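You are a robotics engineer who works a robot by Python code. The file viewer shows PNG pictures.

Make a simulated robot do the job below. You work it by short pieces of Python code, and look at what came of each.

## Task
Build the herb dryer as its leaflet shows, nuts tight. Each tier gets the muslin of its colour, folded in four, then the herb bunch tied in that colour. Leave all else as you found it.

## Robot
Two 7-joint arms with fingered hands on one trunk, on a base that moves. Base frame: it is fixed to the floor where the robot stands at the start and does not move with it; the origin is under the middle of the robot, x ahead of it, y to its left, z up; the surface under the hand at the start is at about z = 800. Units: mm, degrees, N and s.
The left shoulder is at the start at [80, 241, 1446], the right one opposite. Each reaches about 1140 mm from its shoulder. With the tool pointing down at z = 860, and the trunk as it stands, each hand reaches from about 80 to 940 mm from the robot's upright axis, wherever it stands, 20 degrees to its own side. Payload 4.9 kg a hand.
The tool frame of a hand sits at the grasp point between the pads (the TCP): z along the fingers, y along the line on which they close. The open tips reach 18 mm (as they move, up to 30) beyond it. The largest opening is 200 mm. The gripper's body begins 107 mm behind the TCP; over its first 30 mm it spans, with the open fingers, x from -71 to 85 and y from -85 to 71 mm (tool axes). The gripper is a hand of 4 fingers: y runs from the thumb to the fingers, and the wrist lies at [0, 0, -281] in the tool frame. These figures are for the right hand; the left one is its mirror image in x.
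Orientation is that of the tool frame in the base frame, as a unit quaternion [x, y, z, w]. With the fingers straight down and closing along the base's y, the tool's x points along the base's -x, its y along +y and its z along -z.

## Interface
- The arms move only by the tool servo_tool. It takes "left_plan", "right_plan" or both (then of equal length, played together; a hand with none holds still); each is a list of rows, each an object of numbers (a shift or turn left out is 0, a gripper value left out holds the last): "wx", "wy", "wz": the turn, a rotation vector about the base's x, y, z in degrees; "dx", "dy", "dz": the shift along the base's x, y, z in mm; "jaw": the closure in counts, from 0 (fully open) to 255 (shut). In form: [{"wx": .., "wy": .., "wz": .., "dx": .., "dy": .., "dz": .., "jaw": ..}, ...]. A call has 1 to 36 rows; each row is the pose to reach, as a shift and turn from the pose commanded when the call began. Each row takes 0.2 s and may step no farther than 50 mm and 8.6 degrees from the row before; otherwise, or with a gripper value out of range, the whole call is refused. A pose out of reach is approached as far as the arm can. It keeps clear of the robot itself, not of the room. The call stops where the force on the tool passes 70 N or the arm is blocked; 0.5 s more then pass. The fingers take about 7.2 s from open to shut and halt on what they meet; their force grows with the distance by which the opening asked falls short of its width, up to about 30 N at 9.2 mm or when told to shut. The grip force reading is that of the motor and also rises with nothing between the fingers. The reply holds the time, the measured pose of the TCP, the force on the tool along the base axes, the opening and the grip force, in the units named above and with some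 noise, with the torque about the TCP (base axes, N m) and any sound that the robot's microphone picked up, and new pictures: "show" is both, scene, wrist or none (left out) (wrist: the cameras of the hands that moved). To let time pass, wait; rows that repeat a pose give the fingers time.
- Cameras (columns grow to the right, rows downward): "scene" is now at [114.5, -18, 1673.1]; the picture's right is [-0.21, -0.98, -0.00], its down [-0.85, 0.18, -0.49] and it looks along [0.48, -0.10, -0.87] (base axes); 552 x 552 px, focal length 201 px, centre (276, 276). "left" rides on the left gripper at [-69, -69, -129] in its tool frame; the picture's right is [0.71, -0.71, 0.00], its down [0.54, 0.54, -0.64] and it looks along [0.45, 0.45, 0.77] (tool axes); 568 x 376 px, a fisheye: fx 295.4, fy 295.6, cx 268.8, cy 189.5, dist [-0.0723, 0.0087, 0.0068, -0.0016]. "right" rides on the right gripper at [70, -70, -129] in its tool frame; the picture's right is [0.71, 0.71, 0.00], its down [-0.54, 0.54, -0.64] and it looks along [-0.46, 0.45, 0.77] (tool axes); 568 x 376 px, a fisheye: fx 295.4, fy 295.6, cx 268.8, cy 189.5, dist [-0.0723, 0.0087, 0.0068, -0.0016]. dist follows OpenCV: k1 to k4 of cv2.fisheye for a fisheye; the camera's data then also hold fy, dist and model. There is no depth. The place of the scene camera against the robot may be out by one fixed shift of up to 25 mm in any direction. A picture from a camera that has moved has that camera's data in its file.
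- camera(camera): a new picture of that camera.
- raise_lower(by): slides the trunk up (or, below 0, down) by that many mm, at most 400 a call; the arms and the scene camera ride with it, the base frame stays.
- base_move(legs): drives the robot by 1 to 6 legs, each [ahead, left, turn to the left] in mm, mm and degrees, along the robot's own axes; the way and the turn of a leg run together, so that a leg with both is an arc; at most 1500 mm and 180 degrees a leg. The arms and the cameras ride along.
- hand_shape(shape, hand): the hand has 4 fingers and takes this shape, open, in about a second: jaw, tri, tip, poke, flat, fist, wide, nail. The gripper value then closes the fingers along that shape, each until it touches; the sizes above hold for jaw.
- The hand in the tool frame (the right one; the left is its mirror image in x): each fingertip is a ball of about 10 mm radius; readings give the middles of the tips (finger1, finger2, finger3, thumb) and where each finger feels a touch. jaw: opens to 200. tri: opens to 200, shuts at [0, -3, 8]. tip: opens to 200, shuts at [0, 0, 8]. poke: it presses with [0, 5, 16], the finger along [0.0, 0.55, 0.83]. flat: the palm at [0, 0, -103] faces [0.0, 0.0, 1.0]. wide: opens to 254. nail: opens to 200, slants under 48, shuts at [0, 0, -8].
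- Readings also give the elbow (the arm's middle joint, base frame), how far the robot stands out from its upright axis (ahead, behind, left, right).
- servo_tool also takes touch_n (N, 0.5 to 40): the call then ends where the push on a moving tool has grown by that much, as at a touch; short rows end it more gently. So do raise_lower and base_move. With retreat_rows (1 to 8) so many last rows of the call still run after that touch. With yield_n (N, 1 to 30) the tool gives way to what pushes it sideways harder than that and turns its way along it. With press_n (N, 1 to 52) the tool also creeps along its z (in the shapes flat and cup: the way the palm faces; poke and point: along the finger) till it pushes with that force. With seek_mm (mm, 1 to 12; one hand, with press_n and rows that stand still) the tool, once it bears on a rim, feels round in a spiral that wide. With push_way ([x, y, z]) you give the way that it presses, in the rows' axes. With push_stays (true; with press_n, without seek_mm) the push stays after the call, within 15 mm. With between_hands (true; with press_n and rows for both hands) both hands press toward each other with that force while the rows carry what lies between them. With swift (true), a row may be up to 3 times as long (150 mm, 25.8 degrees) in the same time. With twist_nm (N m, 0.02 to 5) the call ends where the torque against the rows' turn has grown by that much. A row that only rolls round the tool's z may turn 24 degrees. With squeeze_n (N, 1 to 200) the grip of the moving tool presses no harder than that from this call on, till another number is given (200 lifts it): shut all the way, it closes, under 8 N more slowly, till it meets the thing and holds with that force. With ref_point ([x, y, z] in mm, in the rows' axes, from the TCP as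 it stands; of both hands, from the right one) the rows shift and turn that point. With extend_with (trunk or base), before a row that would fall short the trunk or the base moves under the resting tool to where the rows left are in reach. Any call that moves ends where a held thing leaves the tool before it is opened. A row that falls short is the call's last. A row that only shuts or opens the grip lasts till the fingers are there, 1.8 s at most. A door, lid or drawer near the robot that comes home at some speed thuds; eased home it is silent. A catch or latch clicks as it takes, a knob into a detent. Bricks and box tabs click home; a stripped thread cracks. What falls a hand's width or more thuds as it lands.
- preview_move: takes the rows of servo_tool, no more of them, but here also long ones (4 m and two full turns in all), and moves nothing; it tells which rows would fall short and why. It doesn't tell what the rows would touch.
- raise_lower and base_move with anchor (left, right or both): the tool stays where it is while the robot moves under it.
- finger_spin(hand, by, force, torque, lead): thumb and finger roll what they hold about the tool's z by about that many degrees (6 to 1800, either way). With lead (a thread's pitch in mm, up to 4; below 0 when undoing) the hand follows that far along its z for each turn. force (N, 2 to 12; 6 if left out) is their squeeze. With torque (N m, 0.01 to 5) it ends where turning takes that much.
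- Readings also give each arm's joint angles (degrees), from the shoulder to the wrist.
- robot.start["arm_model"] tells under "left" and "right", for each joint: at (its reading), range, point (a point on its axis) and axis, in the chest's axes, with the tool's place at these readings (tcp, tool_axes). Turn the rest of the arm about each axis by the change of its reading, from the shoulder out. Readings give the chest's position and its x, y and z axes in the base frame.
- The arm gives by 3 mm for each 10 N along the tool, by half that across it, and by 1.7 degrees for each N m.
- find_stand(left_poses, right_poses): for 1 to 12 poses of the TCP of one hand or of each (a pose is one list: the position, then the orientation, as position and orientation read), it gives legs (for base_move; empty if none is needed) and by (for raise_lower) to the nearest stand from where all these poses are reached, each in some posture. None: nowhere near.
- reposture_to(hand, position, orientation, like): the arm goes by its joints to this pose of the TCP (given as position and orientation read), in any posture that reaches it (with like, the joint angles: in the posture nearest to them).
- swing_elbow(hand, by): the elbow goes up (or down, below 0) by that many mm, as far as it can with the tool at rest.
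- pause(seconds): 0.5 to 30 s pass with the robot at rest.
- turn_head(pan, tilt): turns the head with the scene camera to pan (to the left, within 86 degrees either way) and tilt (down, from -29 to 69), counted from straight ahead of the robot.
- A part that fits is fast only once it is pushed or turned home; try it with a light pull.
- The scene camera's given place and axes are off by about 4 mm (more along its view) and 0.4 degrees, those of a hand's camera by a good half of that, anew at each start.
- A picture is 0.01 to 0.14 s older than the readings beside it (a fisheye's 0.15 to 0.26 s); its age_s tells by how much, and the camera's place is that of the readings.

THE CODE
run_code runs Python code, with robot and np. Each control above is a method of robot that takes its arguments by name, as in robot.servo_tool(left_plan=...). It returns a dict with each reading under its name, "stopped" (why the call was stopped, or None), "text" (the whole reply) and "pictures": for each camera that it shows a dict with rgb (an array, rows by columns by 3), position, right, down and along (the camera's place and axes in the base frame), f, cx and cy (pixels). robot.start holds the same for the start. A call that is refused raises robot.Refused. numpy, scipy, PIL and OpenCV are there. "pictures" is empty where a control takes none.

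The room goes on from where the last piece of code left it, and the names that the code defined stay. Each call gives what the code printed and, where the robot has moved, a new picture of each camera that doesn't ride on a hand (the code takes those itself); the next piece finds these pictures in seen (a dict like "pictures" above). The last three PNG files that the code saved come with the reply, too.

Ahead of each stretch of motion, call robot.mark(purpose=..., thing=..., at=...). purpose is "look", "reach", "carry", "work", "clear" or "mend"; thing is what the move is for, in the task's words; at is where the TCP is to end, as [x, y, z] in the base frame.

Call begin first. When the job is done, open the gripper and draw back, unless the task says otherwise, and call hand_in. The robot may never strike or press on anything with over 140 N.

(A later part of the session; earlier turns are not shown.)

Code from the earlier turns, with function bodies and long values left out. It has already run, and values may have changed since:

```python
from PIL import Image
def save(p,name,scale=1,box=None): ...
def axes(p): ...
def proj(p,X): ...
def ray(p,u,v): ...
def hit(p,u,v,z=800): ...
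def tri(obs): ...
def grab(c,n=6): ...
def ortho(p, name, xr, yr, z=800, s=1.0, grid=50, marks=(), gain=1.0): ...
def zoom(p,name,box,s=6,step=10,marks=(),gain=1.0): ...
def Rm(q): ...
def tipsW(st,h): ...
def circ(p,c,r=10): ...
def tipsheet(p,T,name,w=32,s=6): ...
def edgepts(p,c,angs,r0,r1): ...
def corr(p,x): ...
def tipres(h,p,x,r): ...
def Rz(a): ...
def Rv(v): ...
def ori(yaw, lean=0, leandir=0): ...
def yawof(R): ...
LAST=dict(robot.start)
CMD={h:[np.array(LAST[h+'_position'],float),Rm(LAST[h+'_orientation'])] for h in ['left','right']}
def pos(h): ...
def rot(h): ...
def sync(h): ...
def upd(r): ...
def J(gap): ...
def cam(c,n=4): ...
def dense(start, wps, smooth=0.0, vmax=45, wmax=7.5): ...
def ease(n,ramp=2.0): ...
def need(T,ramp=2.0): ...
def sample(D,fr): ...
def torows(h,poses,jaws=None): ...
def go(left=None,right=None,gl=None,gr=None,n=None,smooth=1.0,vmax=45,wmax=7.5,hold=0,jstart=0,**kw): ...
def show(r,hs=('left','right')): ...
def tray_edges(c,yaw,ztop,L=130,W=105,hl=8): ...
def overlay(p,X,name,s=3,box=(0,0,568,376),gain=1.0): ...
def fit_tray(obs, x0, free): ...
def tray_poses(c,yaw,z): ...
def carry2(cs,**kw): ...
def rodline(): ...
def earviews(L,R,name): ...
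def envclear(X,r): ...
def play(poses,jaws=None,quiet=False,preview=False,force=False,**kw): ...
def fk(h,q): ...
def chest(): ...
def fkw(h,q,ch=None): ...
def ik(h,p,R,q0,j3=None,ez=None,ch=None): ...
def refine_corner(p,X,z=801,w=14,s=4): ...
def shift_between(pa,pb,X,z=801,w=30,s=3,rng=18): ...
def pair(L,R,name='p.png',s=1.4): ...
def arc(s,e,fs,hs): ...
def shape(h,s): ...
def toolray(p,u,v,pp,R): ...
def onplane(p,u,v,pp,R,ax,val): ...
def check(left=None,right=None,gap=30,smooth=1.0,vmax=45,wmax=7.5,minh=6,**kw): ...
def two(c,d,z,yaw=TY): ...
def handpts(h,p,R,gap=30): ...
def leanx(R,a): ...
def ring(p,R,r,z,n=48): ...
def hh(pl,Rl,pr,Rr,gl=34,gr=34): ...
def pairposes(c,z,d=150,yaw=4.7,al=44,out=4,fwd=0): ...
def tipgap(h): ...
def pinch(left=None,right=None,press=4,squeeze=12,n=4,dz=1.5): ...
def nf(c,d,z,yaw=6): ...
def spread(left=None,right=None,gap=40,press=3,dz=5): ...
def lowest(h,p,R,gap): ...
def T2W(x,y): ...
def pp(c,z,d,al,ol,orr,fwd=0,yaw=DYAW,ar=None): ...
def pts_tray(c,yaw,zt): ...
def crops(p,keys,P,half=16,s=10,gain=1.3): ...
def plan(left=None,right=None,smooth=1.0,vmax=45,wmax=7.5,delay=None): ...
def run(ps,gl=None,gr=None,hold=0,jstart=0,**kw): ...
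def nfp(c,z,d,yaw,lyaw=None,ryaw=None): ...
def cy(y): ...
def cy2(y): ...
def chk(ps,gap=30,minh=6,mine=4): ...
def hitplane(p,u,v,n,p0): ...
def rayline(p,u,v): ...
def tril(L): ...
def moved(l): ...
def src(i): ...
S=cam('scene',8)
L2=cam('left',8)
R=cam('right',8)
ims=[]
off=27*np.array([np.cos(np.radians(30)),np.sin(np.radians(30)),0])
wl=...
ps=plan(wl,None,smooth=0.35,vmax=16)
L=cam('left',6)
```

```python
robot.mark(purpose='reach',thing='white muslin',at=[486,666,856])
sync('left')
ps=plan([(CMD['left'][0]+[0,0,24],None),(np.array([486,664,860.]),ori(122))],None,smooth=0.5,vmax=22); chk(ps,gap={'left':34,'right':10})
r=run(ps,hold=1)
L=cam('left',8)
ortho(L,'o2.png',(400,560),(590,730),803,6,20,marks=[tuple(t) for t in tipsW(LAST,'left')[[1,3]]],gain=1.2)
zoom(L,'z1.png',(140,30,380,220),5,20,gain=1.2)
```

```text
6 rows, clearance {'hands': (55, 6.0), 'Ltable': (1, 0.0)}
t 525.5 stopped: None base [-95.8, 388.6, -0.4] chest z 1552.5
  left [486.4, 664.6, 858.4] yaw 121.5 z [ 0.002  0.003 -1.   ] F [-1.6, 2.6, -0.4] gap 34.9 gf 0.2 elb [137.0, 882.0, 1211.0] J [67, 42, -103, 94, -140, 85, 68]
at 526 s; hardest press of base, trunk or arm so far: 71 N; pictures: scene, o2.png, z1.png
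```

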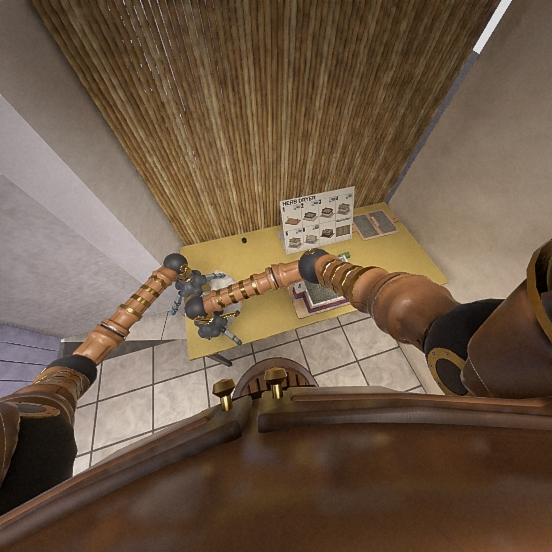

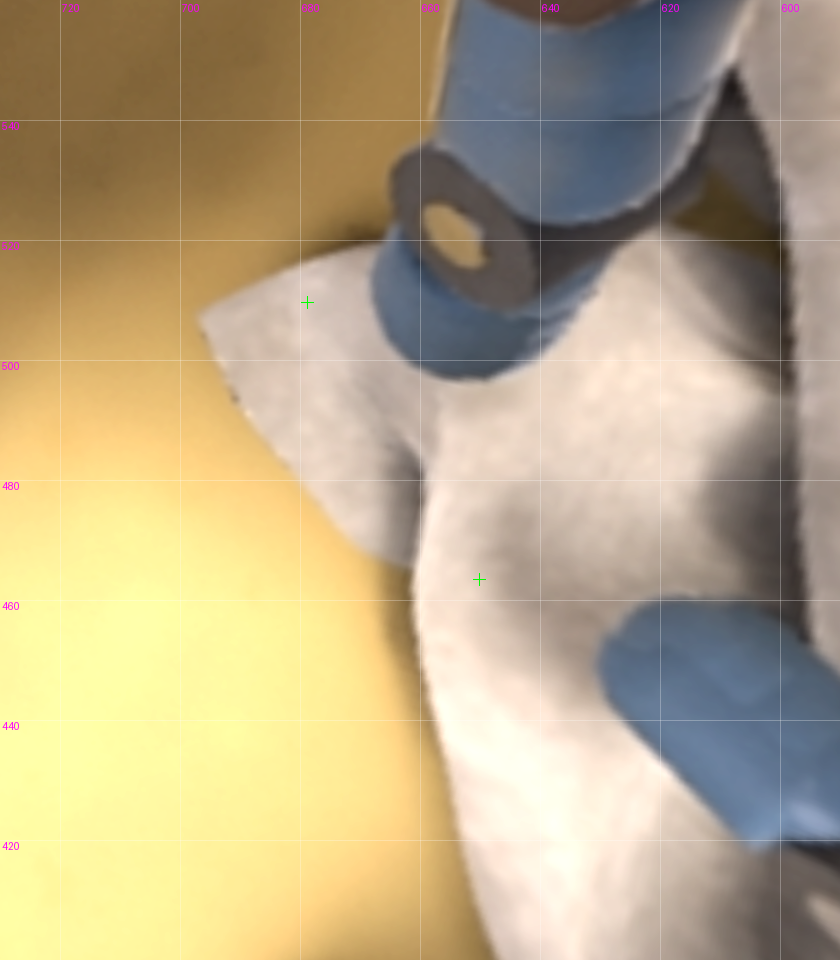

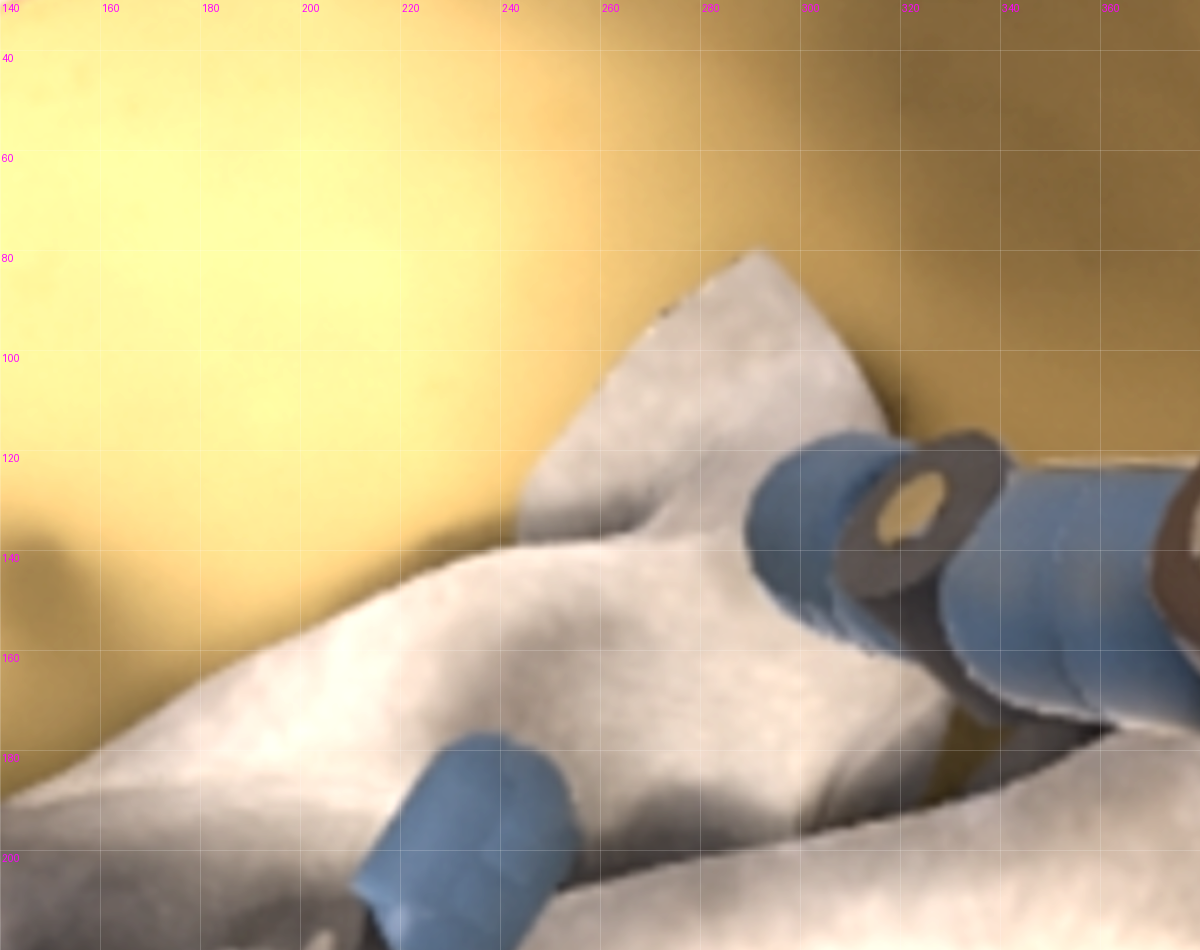

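```python
robot.mark(purpose='work',thing='white muslin',at=[489.5,657,820])
ps=plan([(np.array([489.5,657.5,846.]),ori(147)),(np.array([489.5,657,826.]),ori(151))],None,smooth=0.5,vmax=25); chk(ps,gap={'left':35,'right':10})
for g in (35,10): print(hh(np.array([489.5,657,820.]),ori(151),pos('right'),rot('right'),g,10))
r=run(ps,quiet=True); print(pos('left'),tipsW(LAST,'left').round(1))
L=cam('left',4)
r=pinch(left=[0,0,0],press=4.5,dz=2)
print(tipsW(LAST,'left').round(1),tipgap('right'))
L2=cam('left',4); pair(L,L2,'p.png',1.6)
```

```text
6 rows, clearance {'hands': (24, 6.0), 'Ltable': (8, 6.0)}
24.302463404561607
18.58272354597858
[489.  657.3 825.2] [[364.4 726.7 836.6]
 [476.  633.4 816.4]
 [616.2 586.1 837.7]
 [502.3 680.9 817.2]]
pressed [(819.5, 9.4)]
t 531.3 stopped: None base [-95.8, 388.6, -0.4] chest z 1552.7
  left [489.8, 656.8, 822.6] yaw 150.8 z [ 0. -0. -1.] F [-3.7, 0.9, 5.1] gap 0.0 gf 12.3 elb [119.0, 835.0, 1175.0] J [67, 33, -97, 89, -147, 85, 90]
   > left_touch: [-, [0.0, 9.5, 22.4], -, -]
tip gaps [('left', 17.4, 11.2)]
[[388.5 712.8 816.2]
 [485.2 649.6 811.4]
 [590.8 600.1 817.4]
 [494.1 664.6 812. ]] 18.9
at 531 s; hardest press of base, trunk or arm so far: 71 N; pictures: scene, p.png
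```

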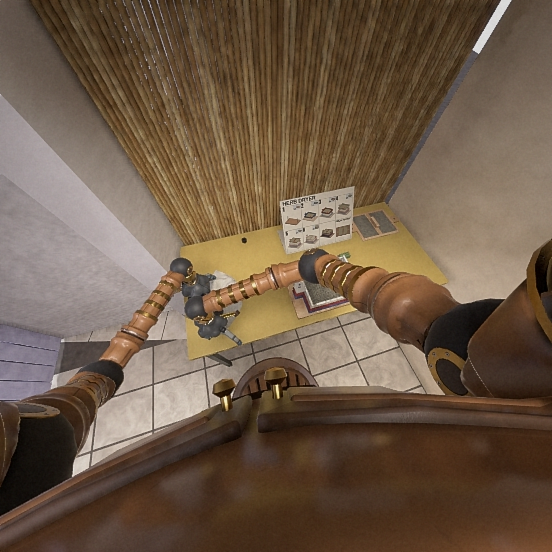

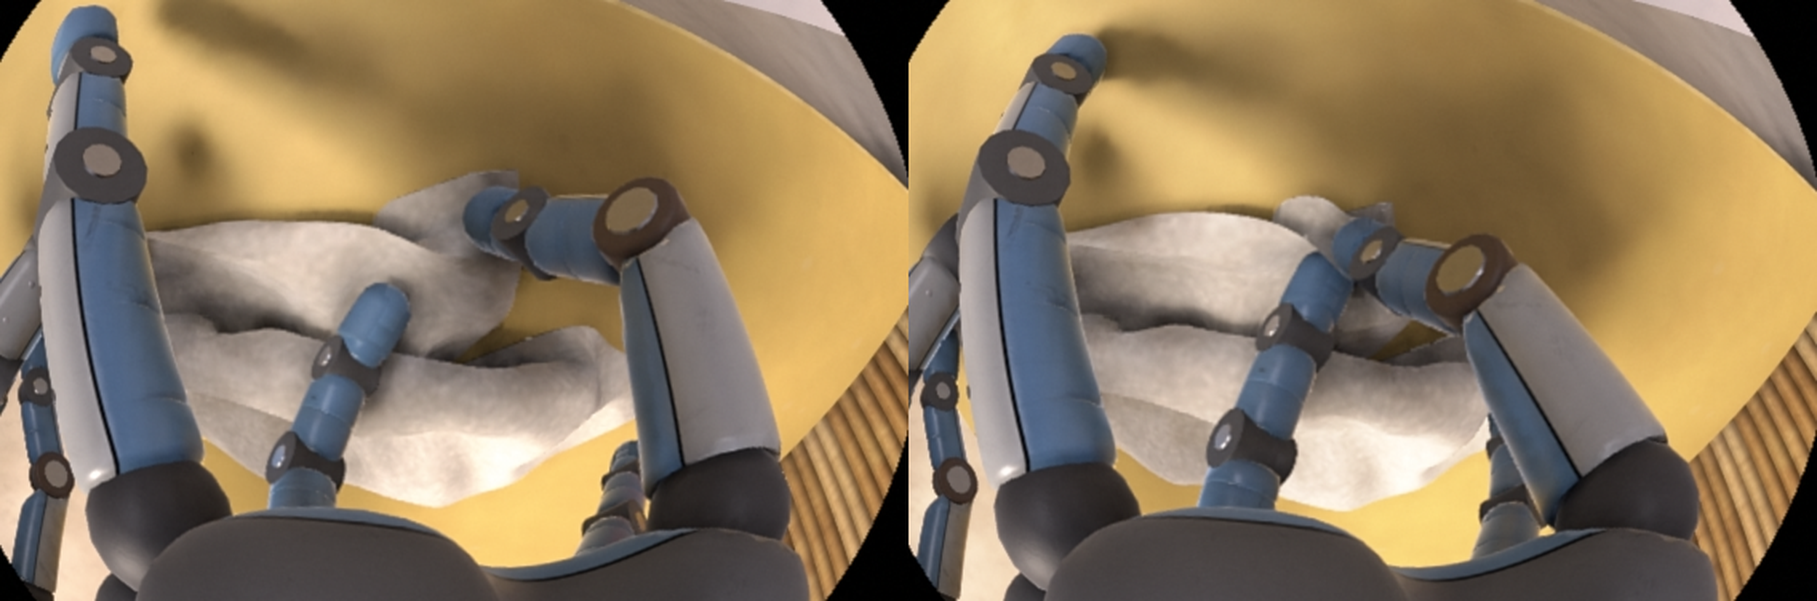

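```python
sync('left'); sync('right')
def rf(c,z,d,yaw,lyaw,ryaw):   # right near, left far
    a,b=nf(c,d,z,yaw); return (b,ori(lyaw)),(a,ori(ryaw))
robot.mark(purpose='work',thing='white muslin',at=[540,620,1225])
W=[rf((398,622),880,206,19,148,44),rf((412,616),1000,210,14,138,32),rf((424,612),1130,216,8,128,21),rf((428,612),1225,220,4.6,123,15)]
wl=[w[0] for w in W]; wr=[w[1] for w in W]
b=check(wl,wr,gap=10)
print(go(left=wl,right=wr,preview=True))
r=go(left=wl,right=wr,hold=2,vmax=40)
print(tipgap('left'),tipgap('right'))
S=cam('scene',6); zoom(S,'z1.png',(110,130,300,370),4.5,20,gain=1.1)
L=cam('left',3); R=cam('right',3); pair(L,R,'p.png',1.6)
```

```text
clearance {'hands': (19, 0)}
every row is in reach
True
t 535.0 stopped: None base [-95.8, 388.6, -0.4] chest z 1553.7
  left [537.5, 621.7, 1223.6] yaw 123.1 z [ 0.004  0.003 -1.   ] F [-3.1, 2.5, -1.6] gap 0.0 gf 12.0 elb [286.0, 949.0, 1451.0] J [52, 76, -86, 113, -102, 99, 92]
  right [318.0, 602.5, 1224.2] yaw 15.2 z [-0.     0.002 -1.   ] F [1.9, -0.4, -1.2] gap 0.0 gf 11.8 elb [417.0, 202.0, 1453.0] J [-2, 76, -86, 111, 78, -99, 5]
16.8 18.9
at 536 s; hardest press of base, trunk or arm so far: 71 N; pictures: scene, z1.png, p.png
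```

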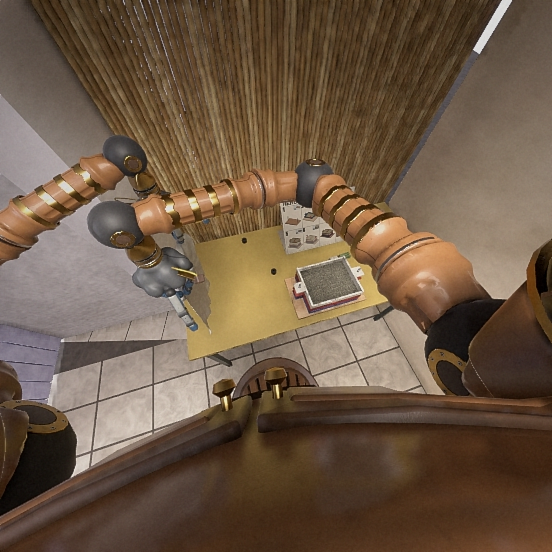

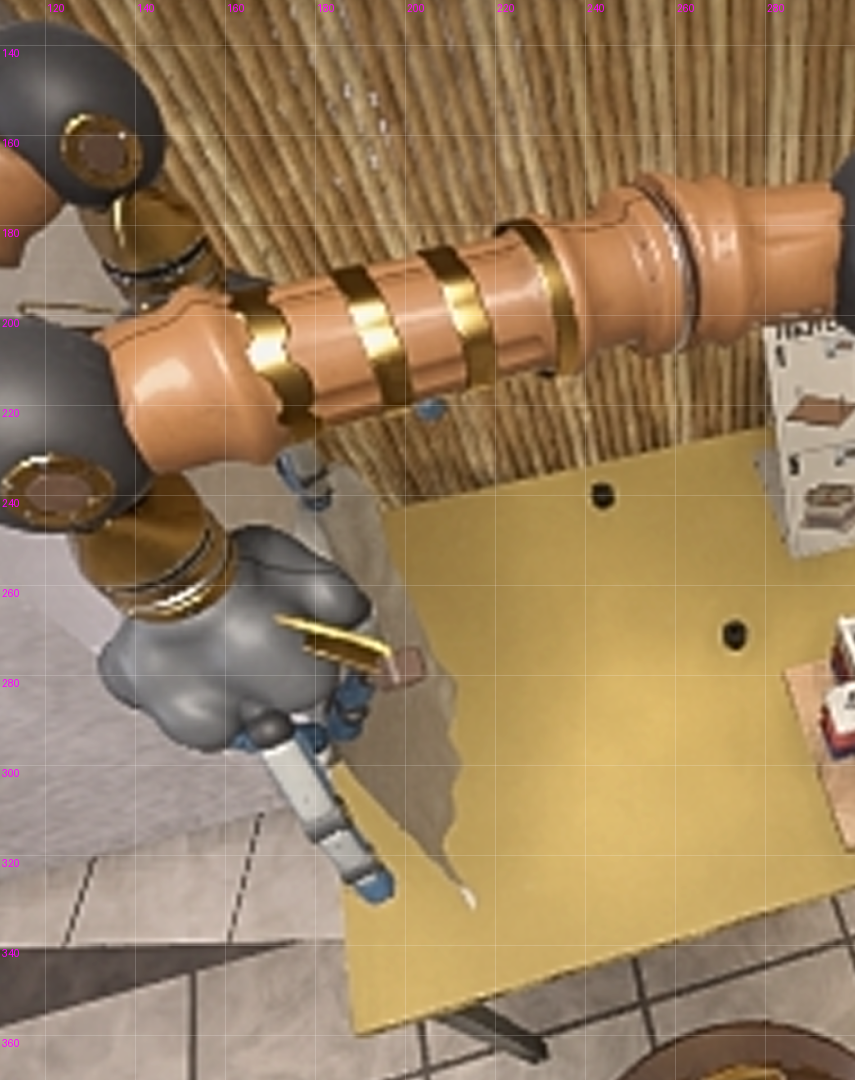

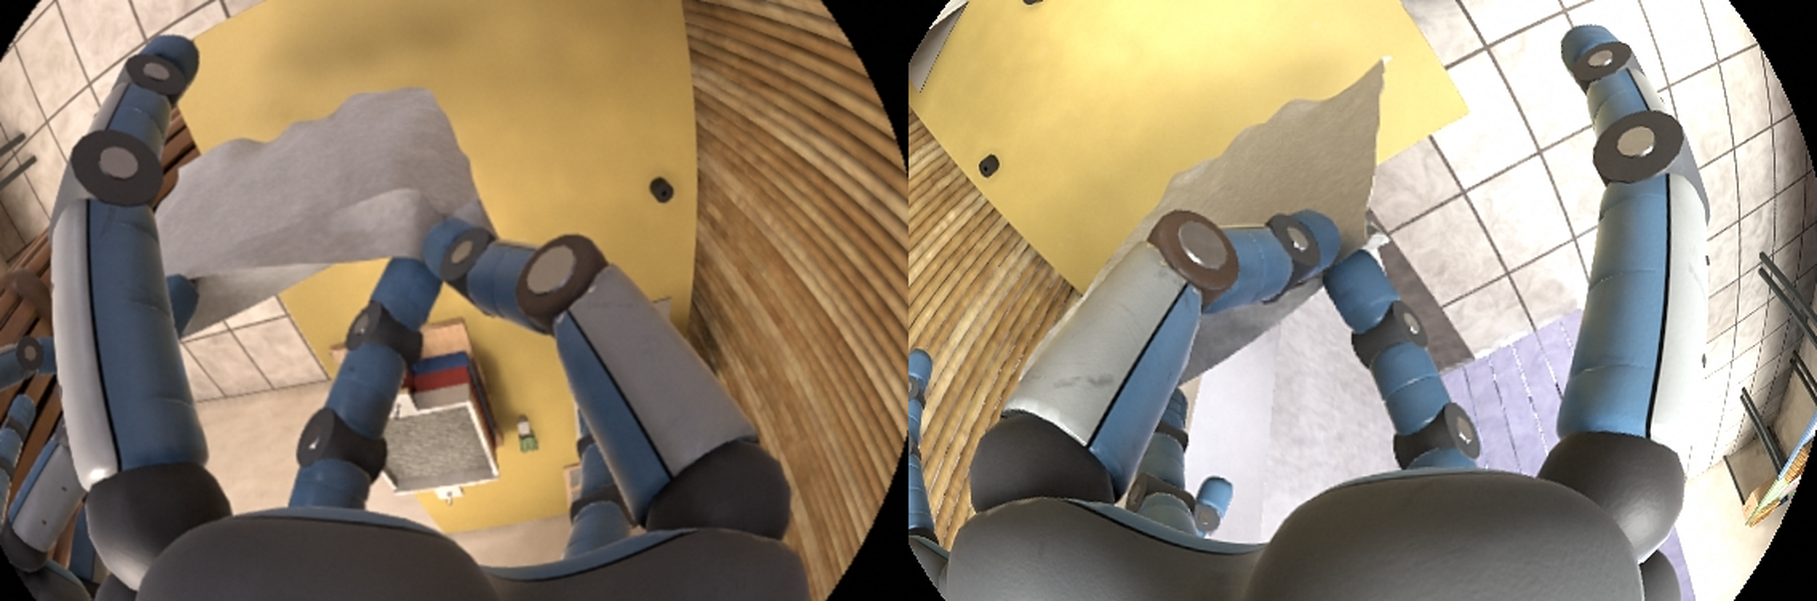

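```python
print(tri([(S,214.9,331.1),(R,298.7,36.3)]))
print(tri([(S,211.5,284),(L,269.4,56.3)]))
print(tri([(R,(1170-909)/1.6,182/1.6),(L,269.4,56.3)]))
L=cam('left',8); R=cam('right',8)
zoom(L,'z1.png',(80,40,330,230),4.5,20,gain=1.3); zoom(R,'z2.png',(80,20,330,260),4,20,gain=1.2)
```

```text
(array([265.80599951, 594.6920464 , 934.52371852]), array([11., 11.]))
(array([532.33949581, 601.20533307, 862.17684705]), array([2., 2.]))
(array([533.57504702, 609.0413128 , 893.25943388]), array([2.3, 2.3]))
at 537 s; hardest press of base, trunk or arm so far: 71 N; pictures: z1.png, z2.png
```

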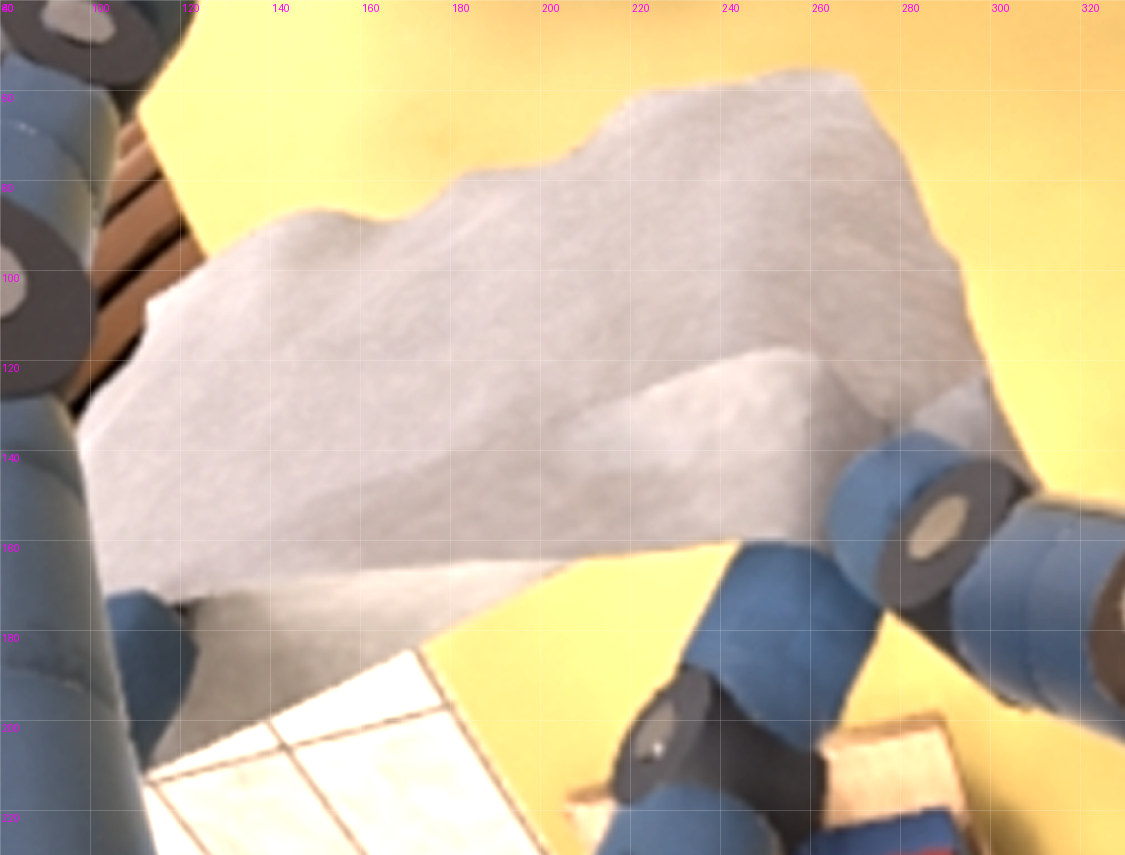

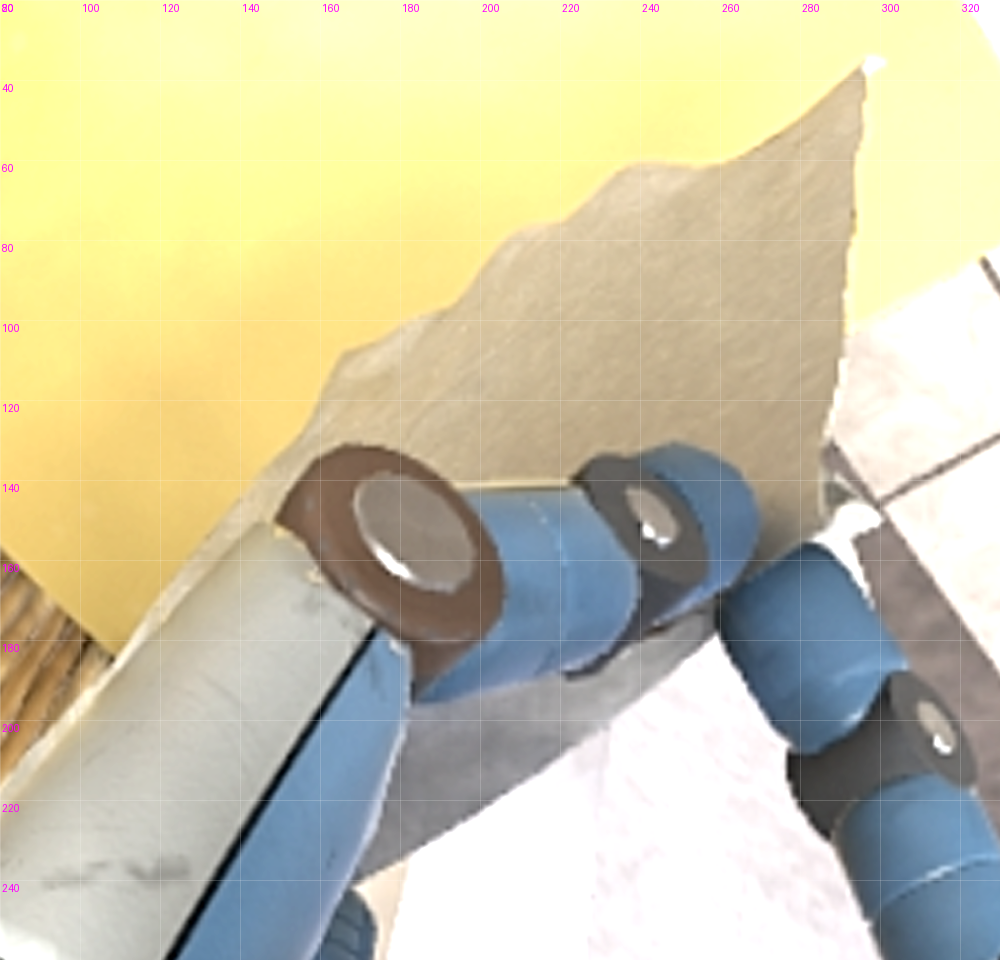

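```python
robot.mark(purpose='work',thing='white muslin',at=[525,355,968])
def cyw(y): return (408-(y-470)*np.tan(np.radians(4.6)),y)
W=[]
for y,z,dy,dz in [(672,1190,0,-22),(662,1145,0,-27),(585,1078,8,-26),(482,1020,13,-24),(398,982,15,-23),(345,968,16,-22)]:
    a,b=rf(cyw(y),z,218,4.6,123,15); W.append((a,(b[0]+[0,dy,dz],b[1])))
wl=[w[0] for w in W]; wr=[w[1] for w in W]
b=check(wl,wr,gap=10); print([round(np.linalg.norm(w[0][0]-w[1][0])) for w in W])
print(go(left=wl,right=wr,preview=True,smooth=0.8))
r=go(left=wl,right=wr,hold=1,vmax=30,smooth=0.8)
print(tipgap('left'),tipgap('right'))
S=cam('scene',8); ortho(S,'o1.png',(200,650),(250,750),800,2.2,50)
L=cam('left',5); R=cam('right',5); pair(L,R,'p.png',1.6)
```

```text
clearance {'hands': (59, 3)}
[219, 220, 219, 219, 219, 218]
every row is in reach
True
t 541.8 stopped: None base [-95.9, 388.6, -0.4] chest z 1552.9
  left [526.8, 354.4, 966.8] yaw 123.1 z [ 0.003  0.005 -1.   ] F [-3.5, 0.0, -1.2] gap 0.0 gf 12.1 elb [353.0, 728.0, 1314.0] J [21, 58, -96, 88, -122, 84, 104]
  right [309.4, 352.1, 945.2] yaw 15.2 z [-0.     0.002 -1.   ] F [0.7, -0.4, -0.1] gap 0.0 gf 12.2 elb [339.0, -41.0, 1356.0] J [33, 67, -125, 120, 51, -75, -5]
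16.8 18.9
at 542 s; hardest press of base, trunk or arm so far: 71 N; pictures: scene, o1.png, p.png
```

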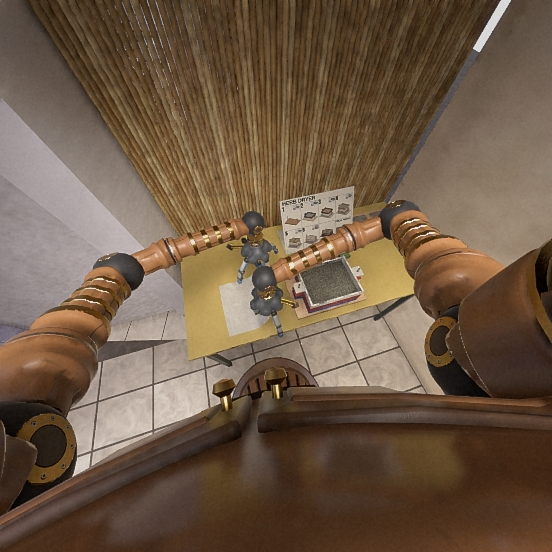

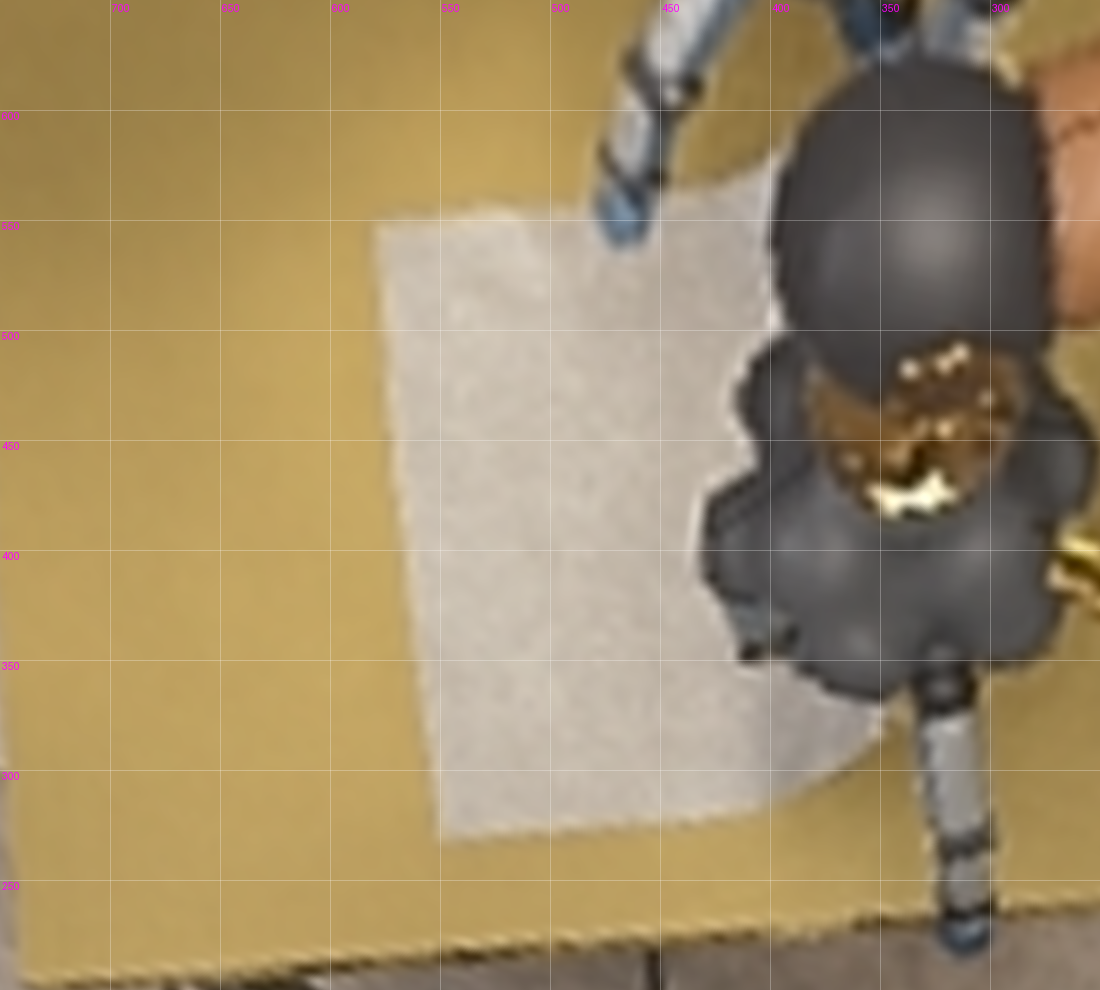

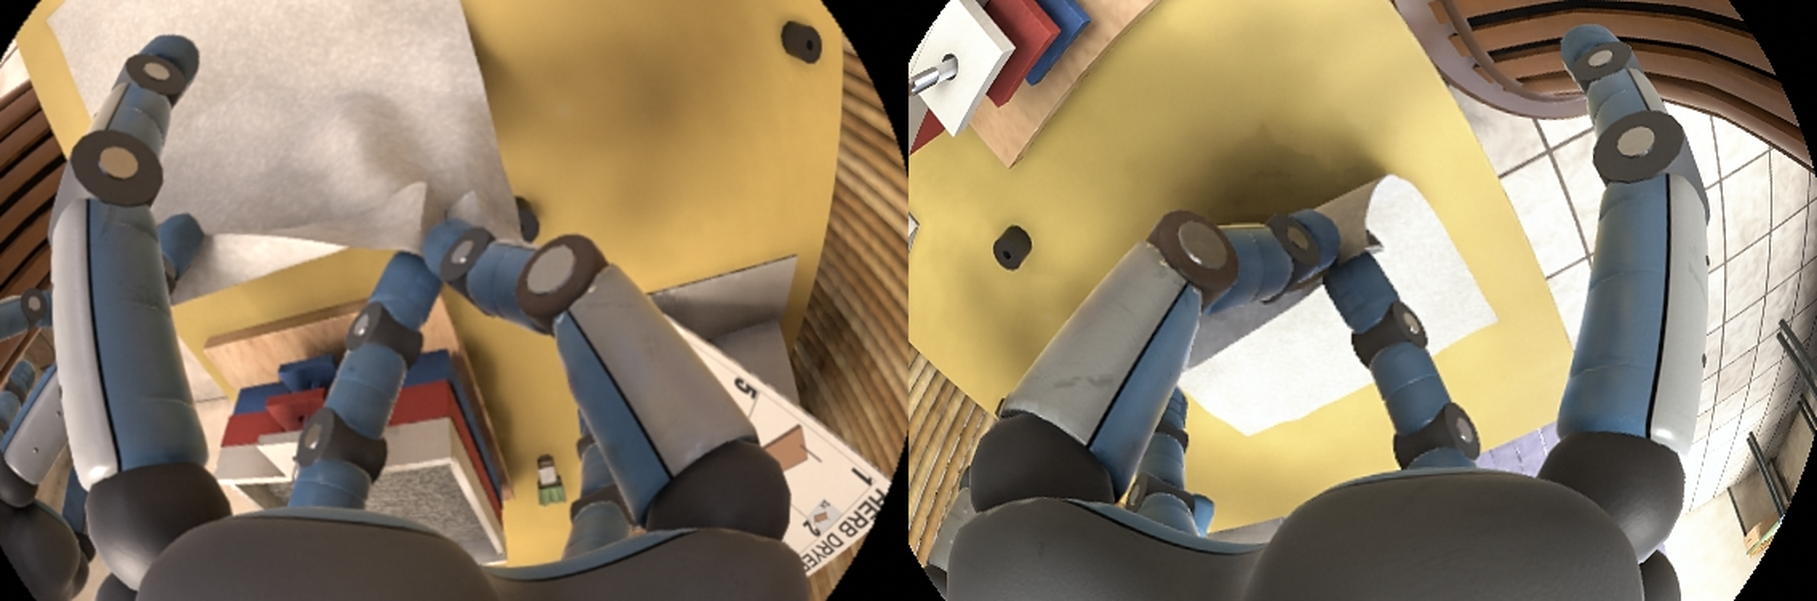

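```python
N=hit(R,(1497-909)/1.6,321/1.6,802); F=hit(R,(1247-909)/1.6,436/1.6,802); print(N,F,hit(L,50/1.6,20/1.6,802))
N=np.array([268.,551,0]); F=np.array([548.,580,0]); e=Rz(5.9)[:,1]; f=Rz(5.9)[:,0]
lf=F-51*f-33*e; rfin=N+13*f-56*e
robot.mark(purpose='work',thing='white muslin',at=[*lf[:2],859])
Z=lambda h: np.array([0,0,811.+h])
wl=[(lf+(s-146)*e+Z(h),ori(123)) for s,h in [(-5,140),(60,108),(115,72),(146,48)]]
wr=[(rfin+(s-123)*e+Z(h),ori(y)) for s,h,y in [(-4,120,14),(50,95,13),(97,68,12),(123,48,12)]]
b=check(wl,wr,gap=10); print([round(np.linalg.norm(a[0]-b_[0])) for a,b_ in zip(wl,wr)])
r=go(left=wl,right=wr,hold=1,vmax=25,smooth=0.8)
print(tipgap('left'),tipgap('right'))
L=cam('left',5); R=cam('right',5)
A=ortho(L,'oa.png',(250,600),(360,620),803,2.8,20); B=ortho(R,'ob.png',(250,600),(360,620),803,2.8,20)
Image.fromarray(np.hstack([np.array(Image.open('oa.png')),np.array(Image.open('ob.png'))])).save('o2.png')
S=cam('scene',8); ortho(S,'o1.png',(200,650),(300,700),802,2.2,50); pair(L,R,'p.png',1.6)
```

```text
[269.02922609 551.5600787  802.        ] [543.52594464 578.64348964 802.        ] [270.54593534 546.91276801 802.        ]
clearance {'hands': (44, 40)}
[218, 218, 218, 219]
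t 545.0 stopped: None base [-95.8, 388.6, -0.4] chest z 1552.7
  left [500.7, 542.6, 858.1] yaw 123.2 z [ 0.003  0.001 -1.   ] F [-3.2, 1.4, -1.3] gap 0.0 gf 11.9 elb [262.0, 855.0, 1279.0] J [45, 54, -111, 91, -128, 74, 92]
  right [287.0, 496.8, 858.6] yaw 12.1 z [ 0.004  0.002 -1.   ] F [0.1, 0.2, -0.7] gap 0.0 gf 12.0 elb [334.0, 106.0, 1276.0] J [13, 54, -118, 100, 48, -75, 0]
16.8 18.9
at 545 s; hardest press of base, trunk or arm so far: 71 N; pictures: scene, o2.png, o1.png, p.png
```

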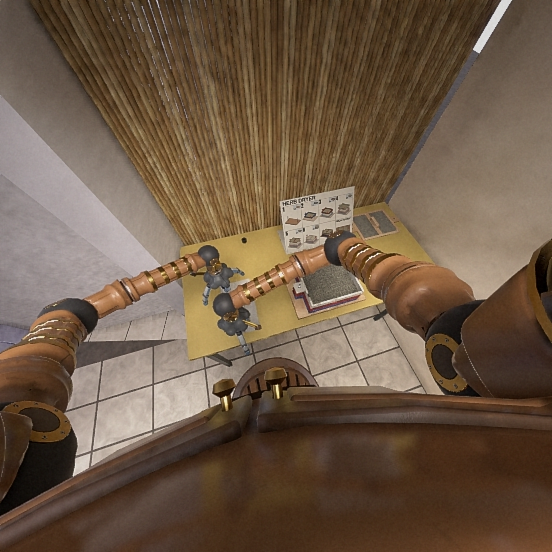

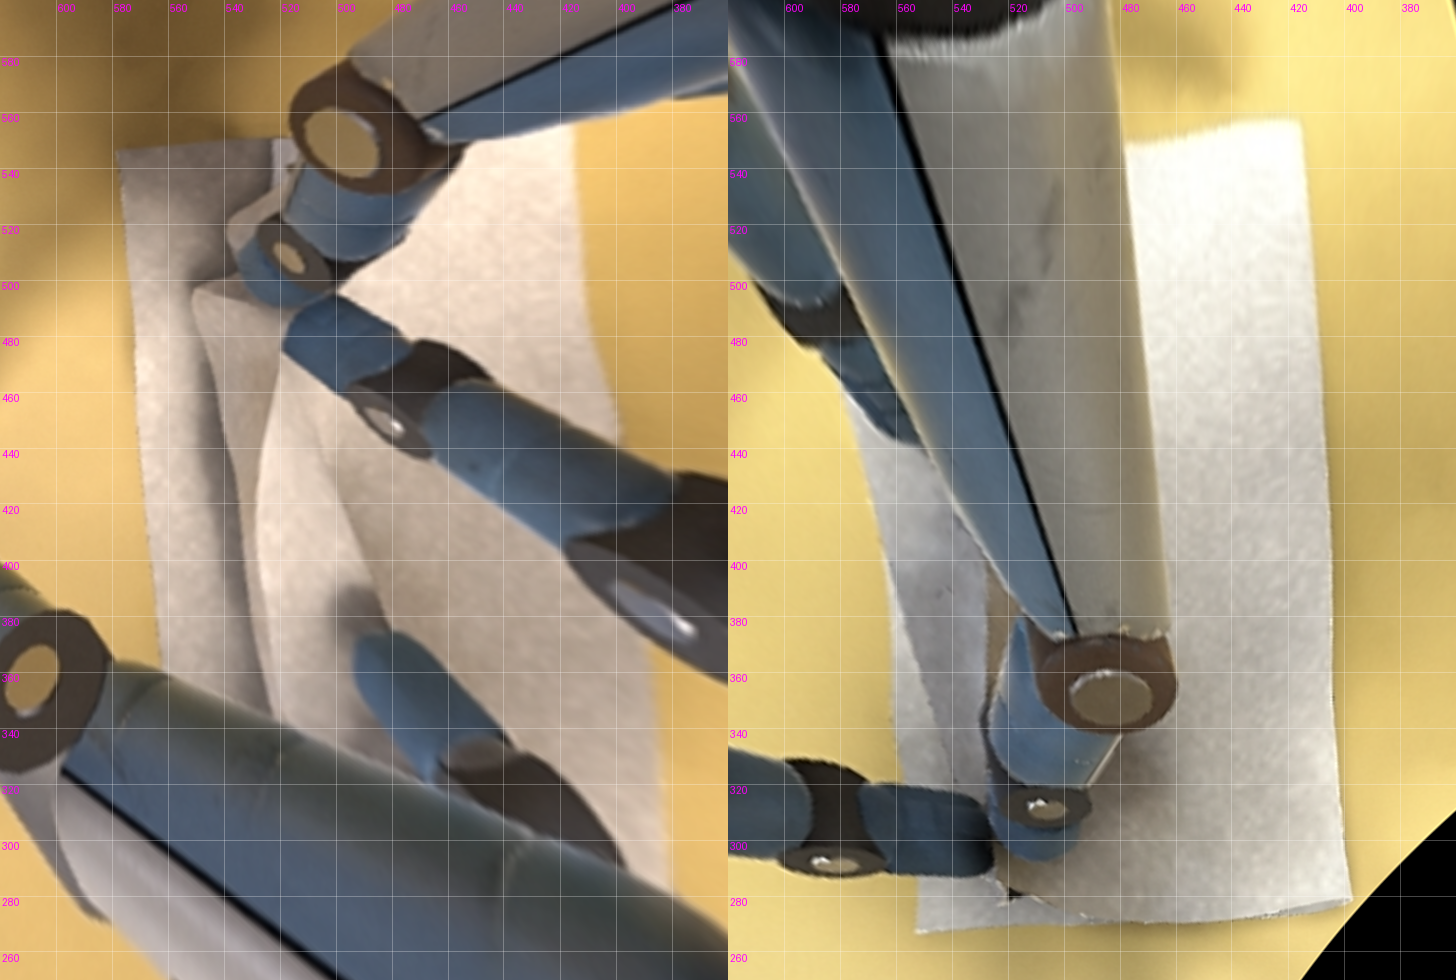

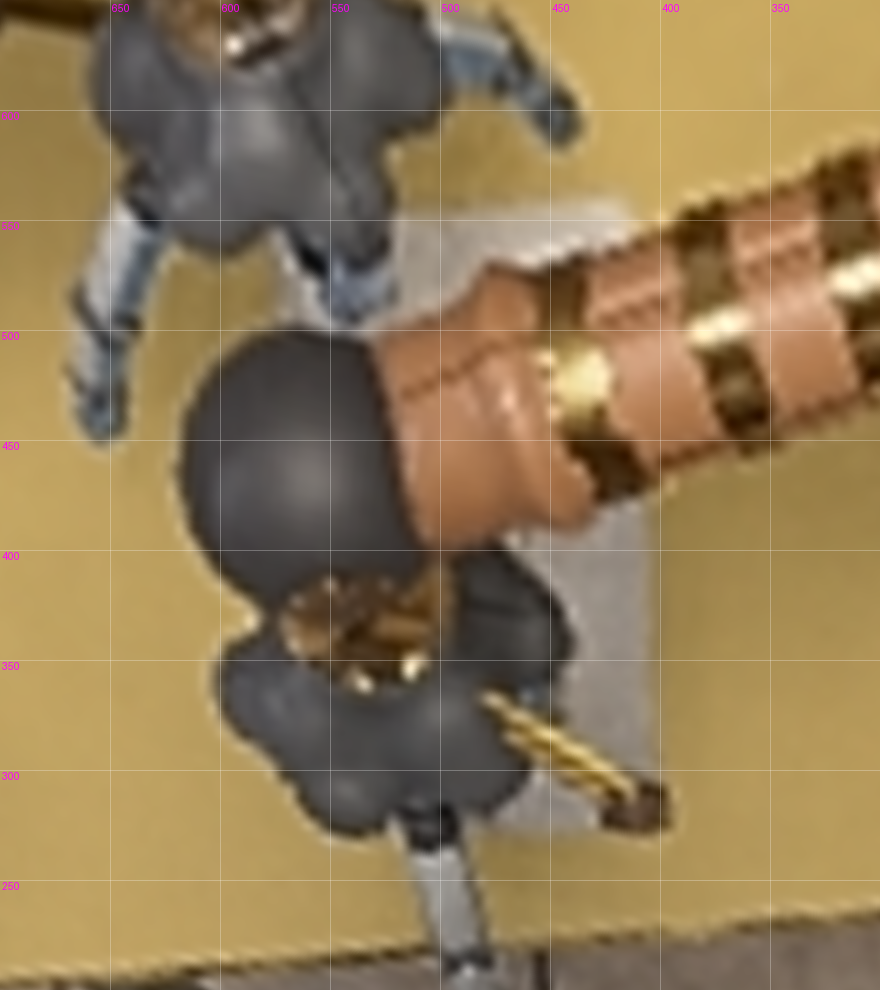

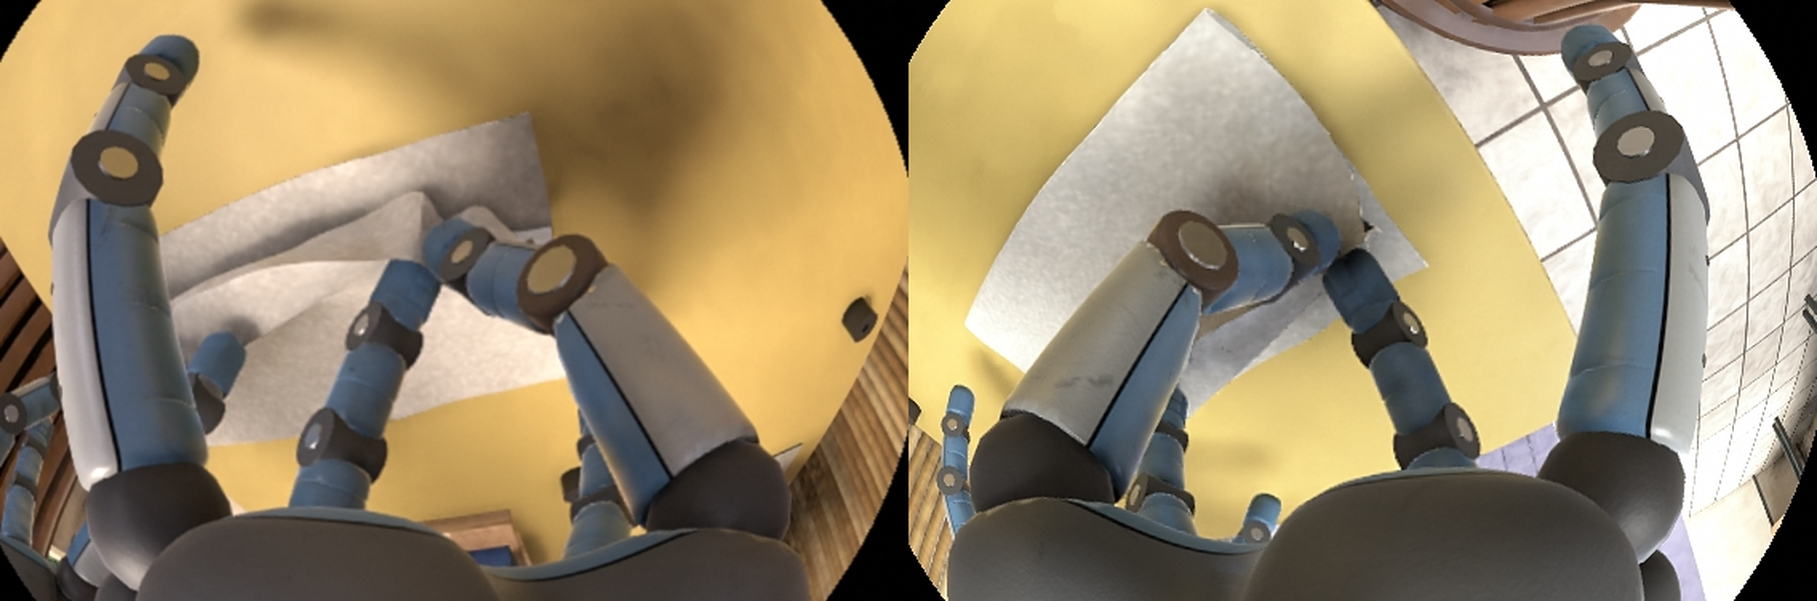

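```python
robot.mark(purpose='work',thing='white muslin',at=[*lf[:2],824])
wl=[(lf+9*e+Z(42),ori(124)),(lf+9*e+Z(32),ori(125)),(lf+0*e+Z(15),ori(126))]
wr=[(rfin+13*e+Z(42),ori(11)),(rfin+13*e+Z(32),ori(9)),(rfin+2*e+Z(16),ori(8))]
b=check(wl,wr,gap=10)
r=go(left=wl,right=wr,hold=1,vmax=12,smooth=0.6,quiet=True)
L=cam('left',5); R=cam('right',5); pair(L,R,'p.png',1.6)
A=ortho(L,'oa.png',(250,600),(360,620),803,2.8,20); B=ortho(R,'ob.png',(250,600),(360,620),803,2.8,20)
Image.fromarray(np.hstack([np.array(Image.open('oa.png')),np.array(Image.open('ob.png'))])).save('o2.png'); pair(L,R,'p.png',1.6)
print(pos('left'),pos('right'),tipsW(LAST,'left').round(1),tipsW(LAST,'right').round(1))
```

```text
clearance {'hands': (44, 0)}
[499.7 542.6 824.5] [286.8 498.6 826.9] [[431.7 636.2 817.5]
 [492.2 537.9 813.3]
 [567.1 448.4 819.9]
 [506.5 546.6 814.4]] [[172.  482.  820.2]
 [285.3 509.4 819.3]
 [401.6 515.3 822.7]
 [288.3 490.8 819.1]]
at 547 s; hardest press of base, trunk or arm so far: 71 N; pictures: scene, ob.png, o2.png, p.png
```

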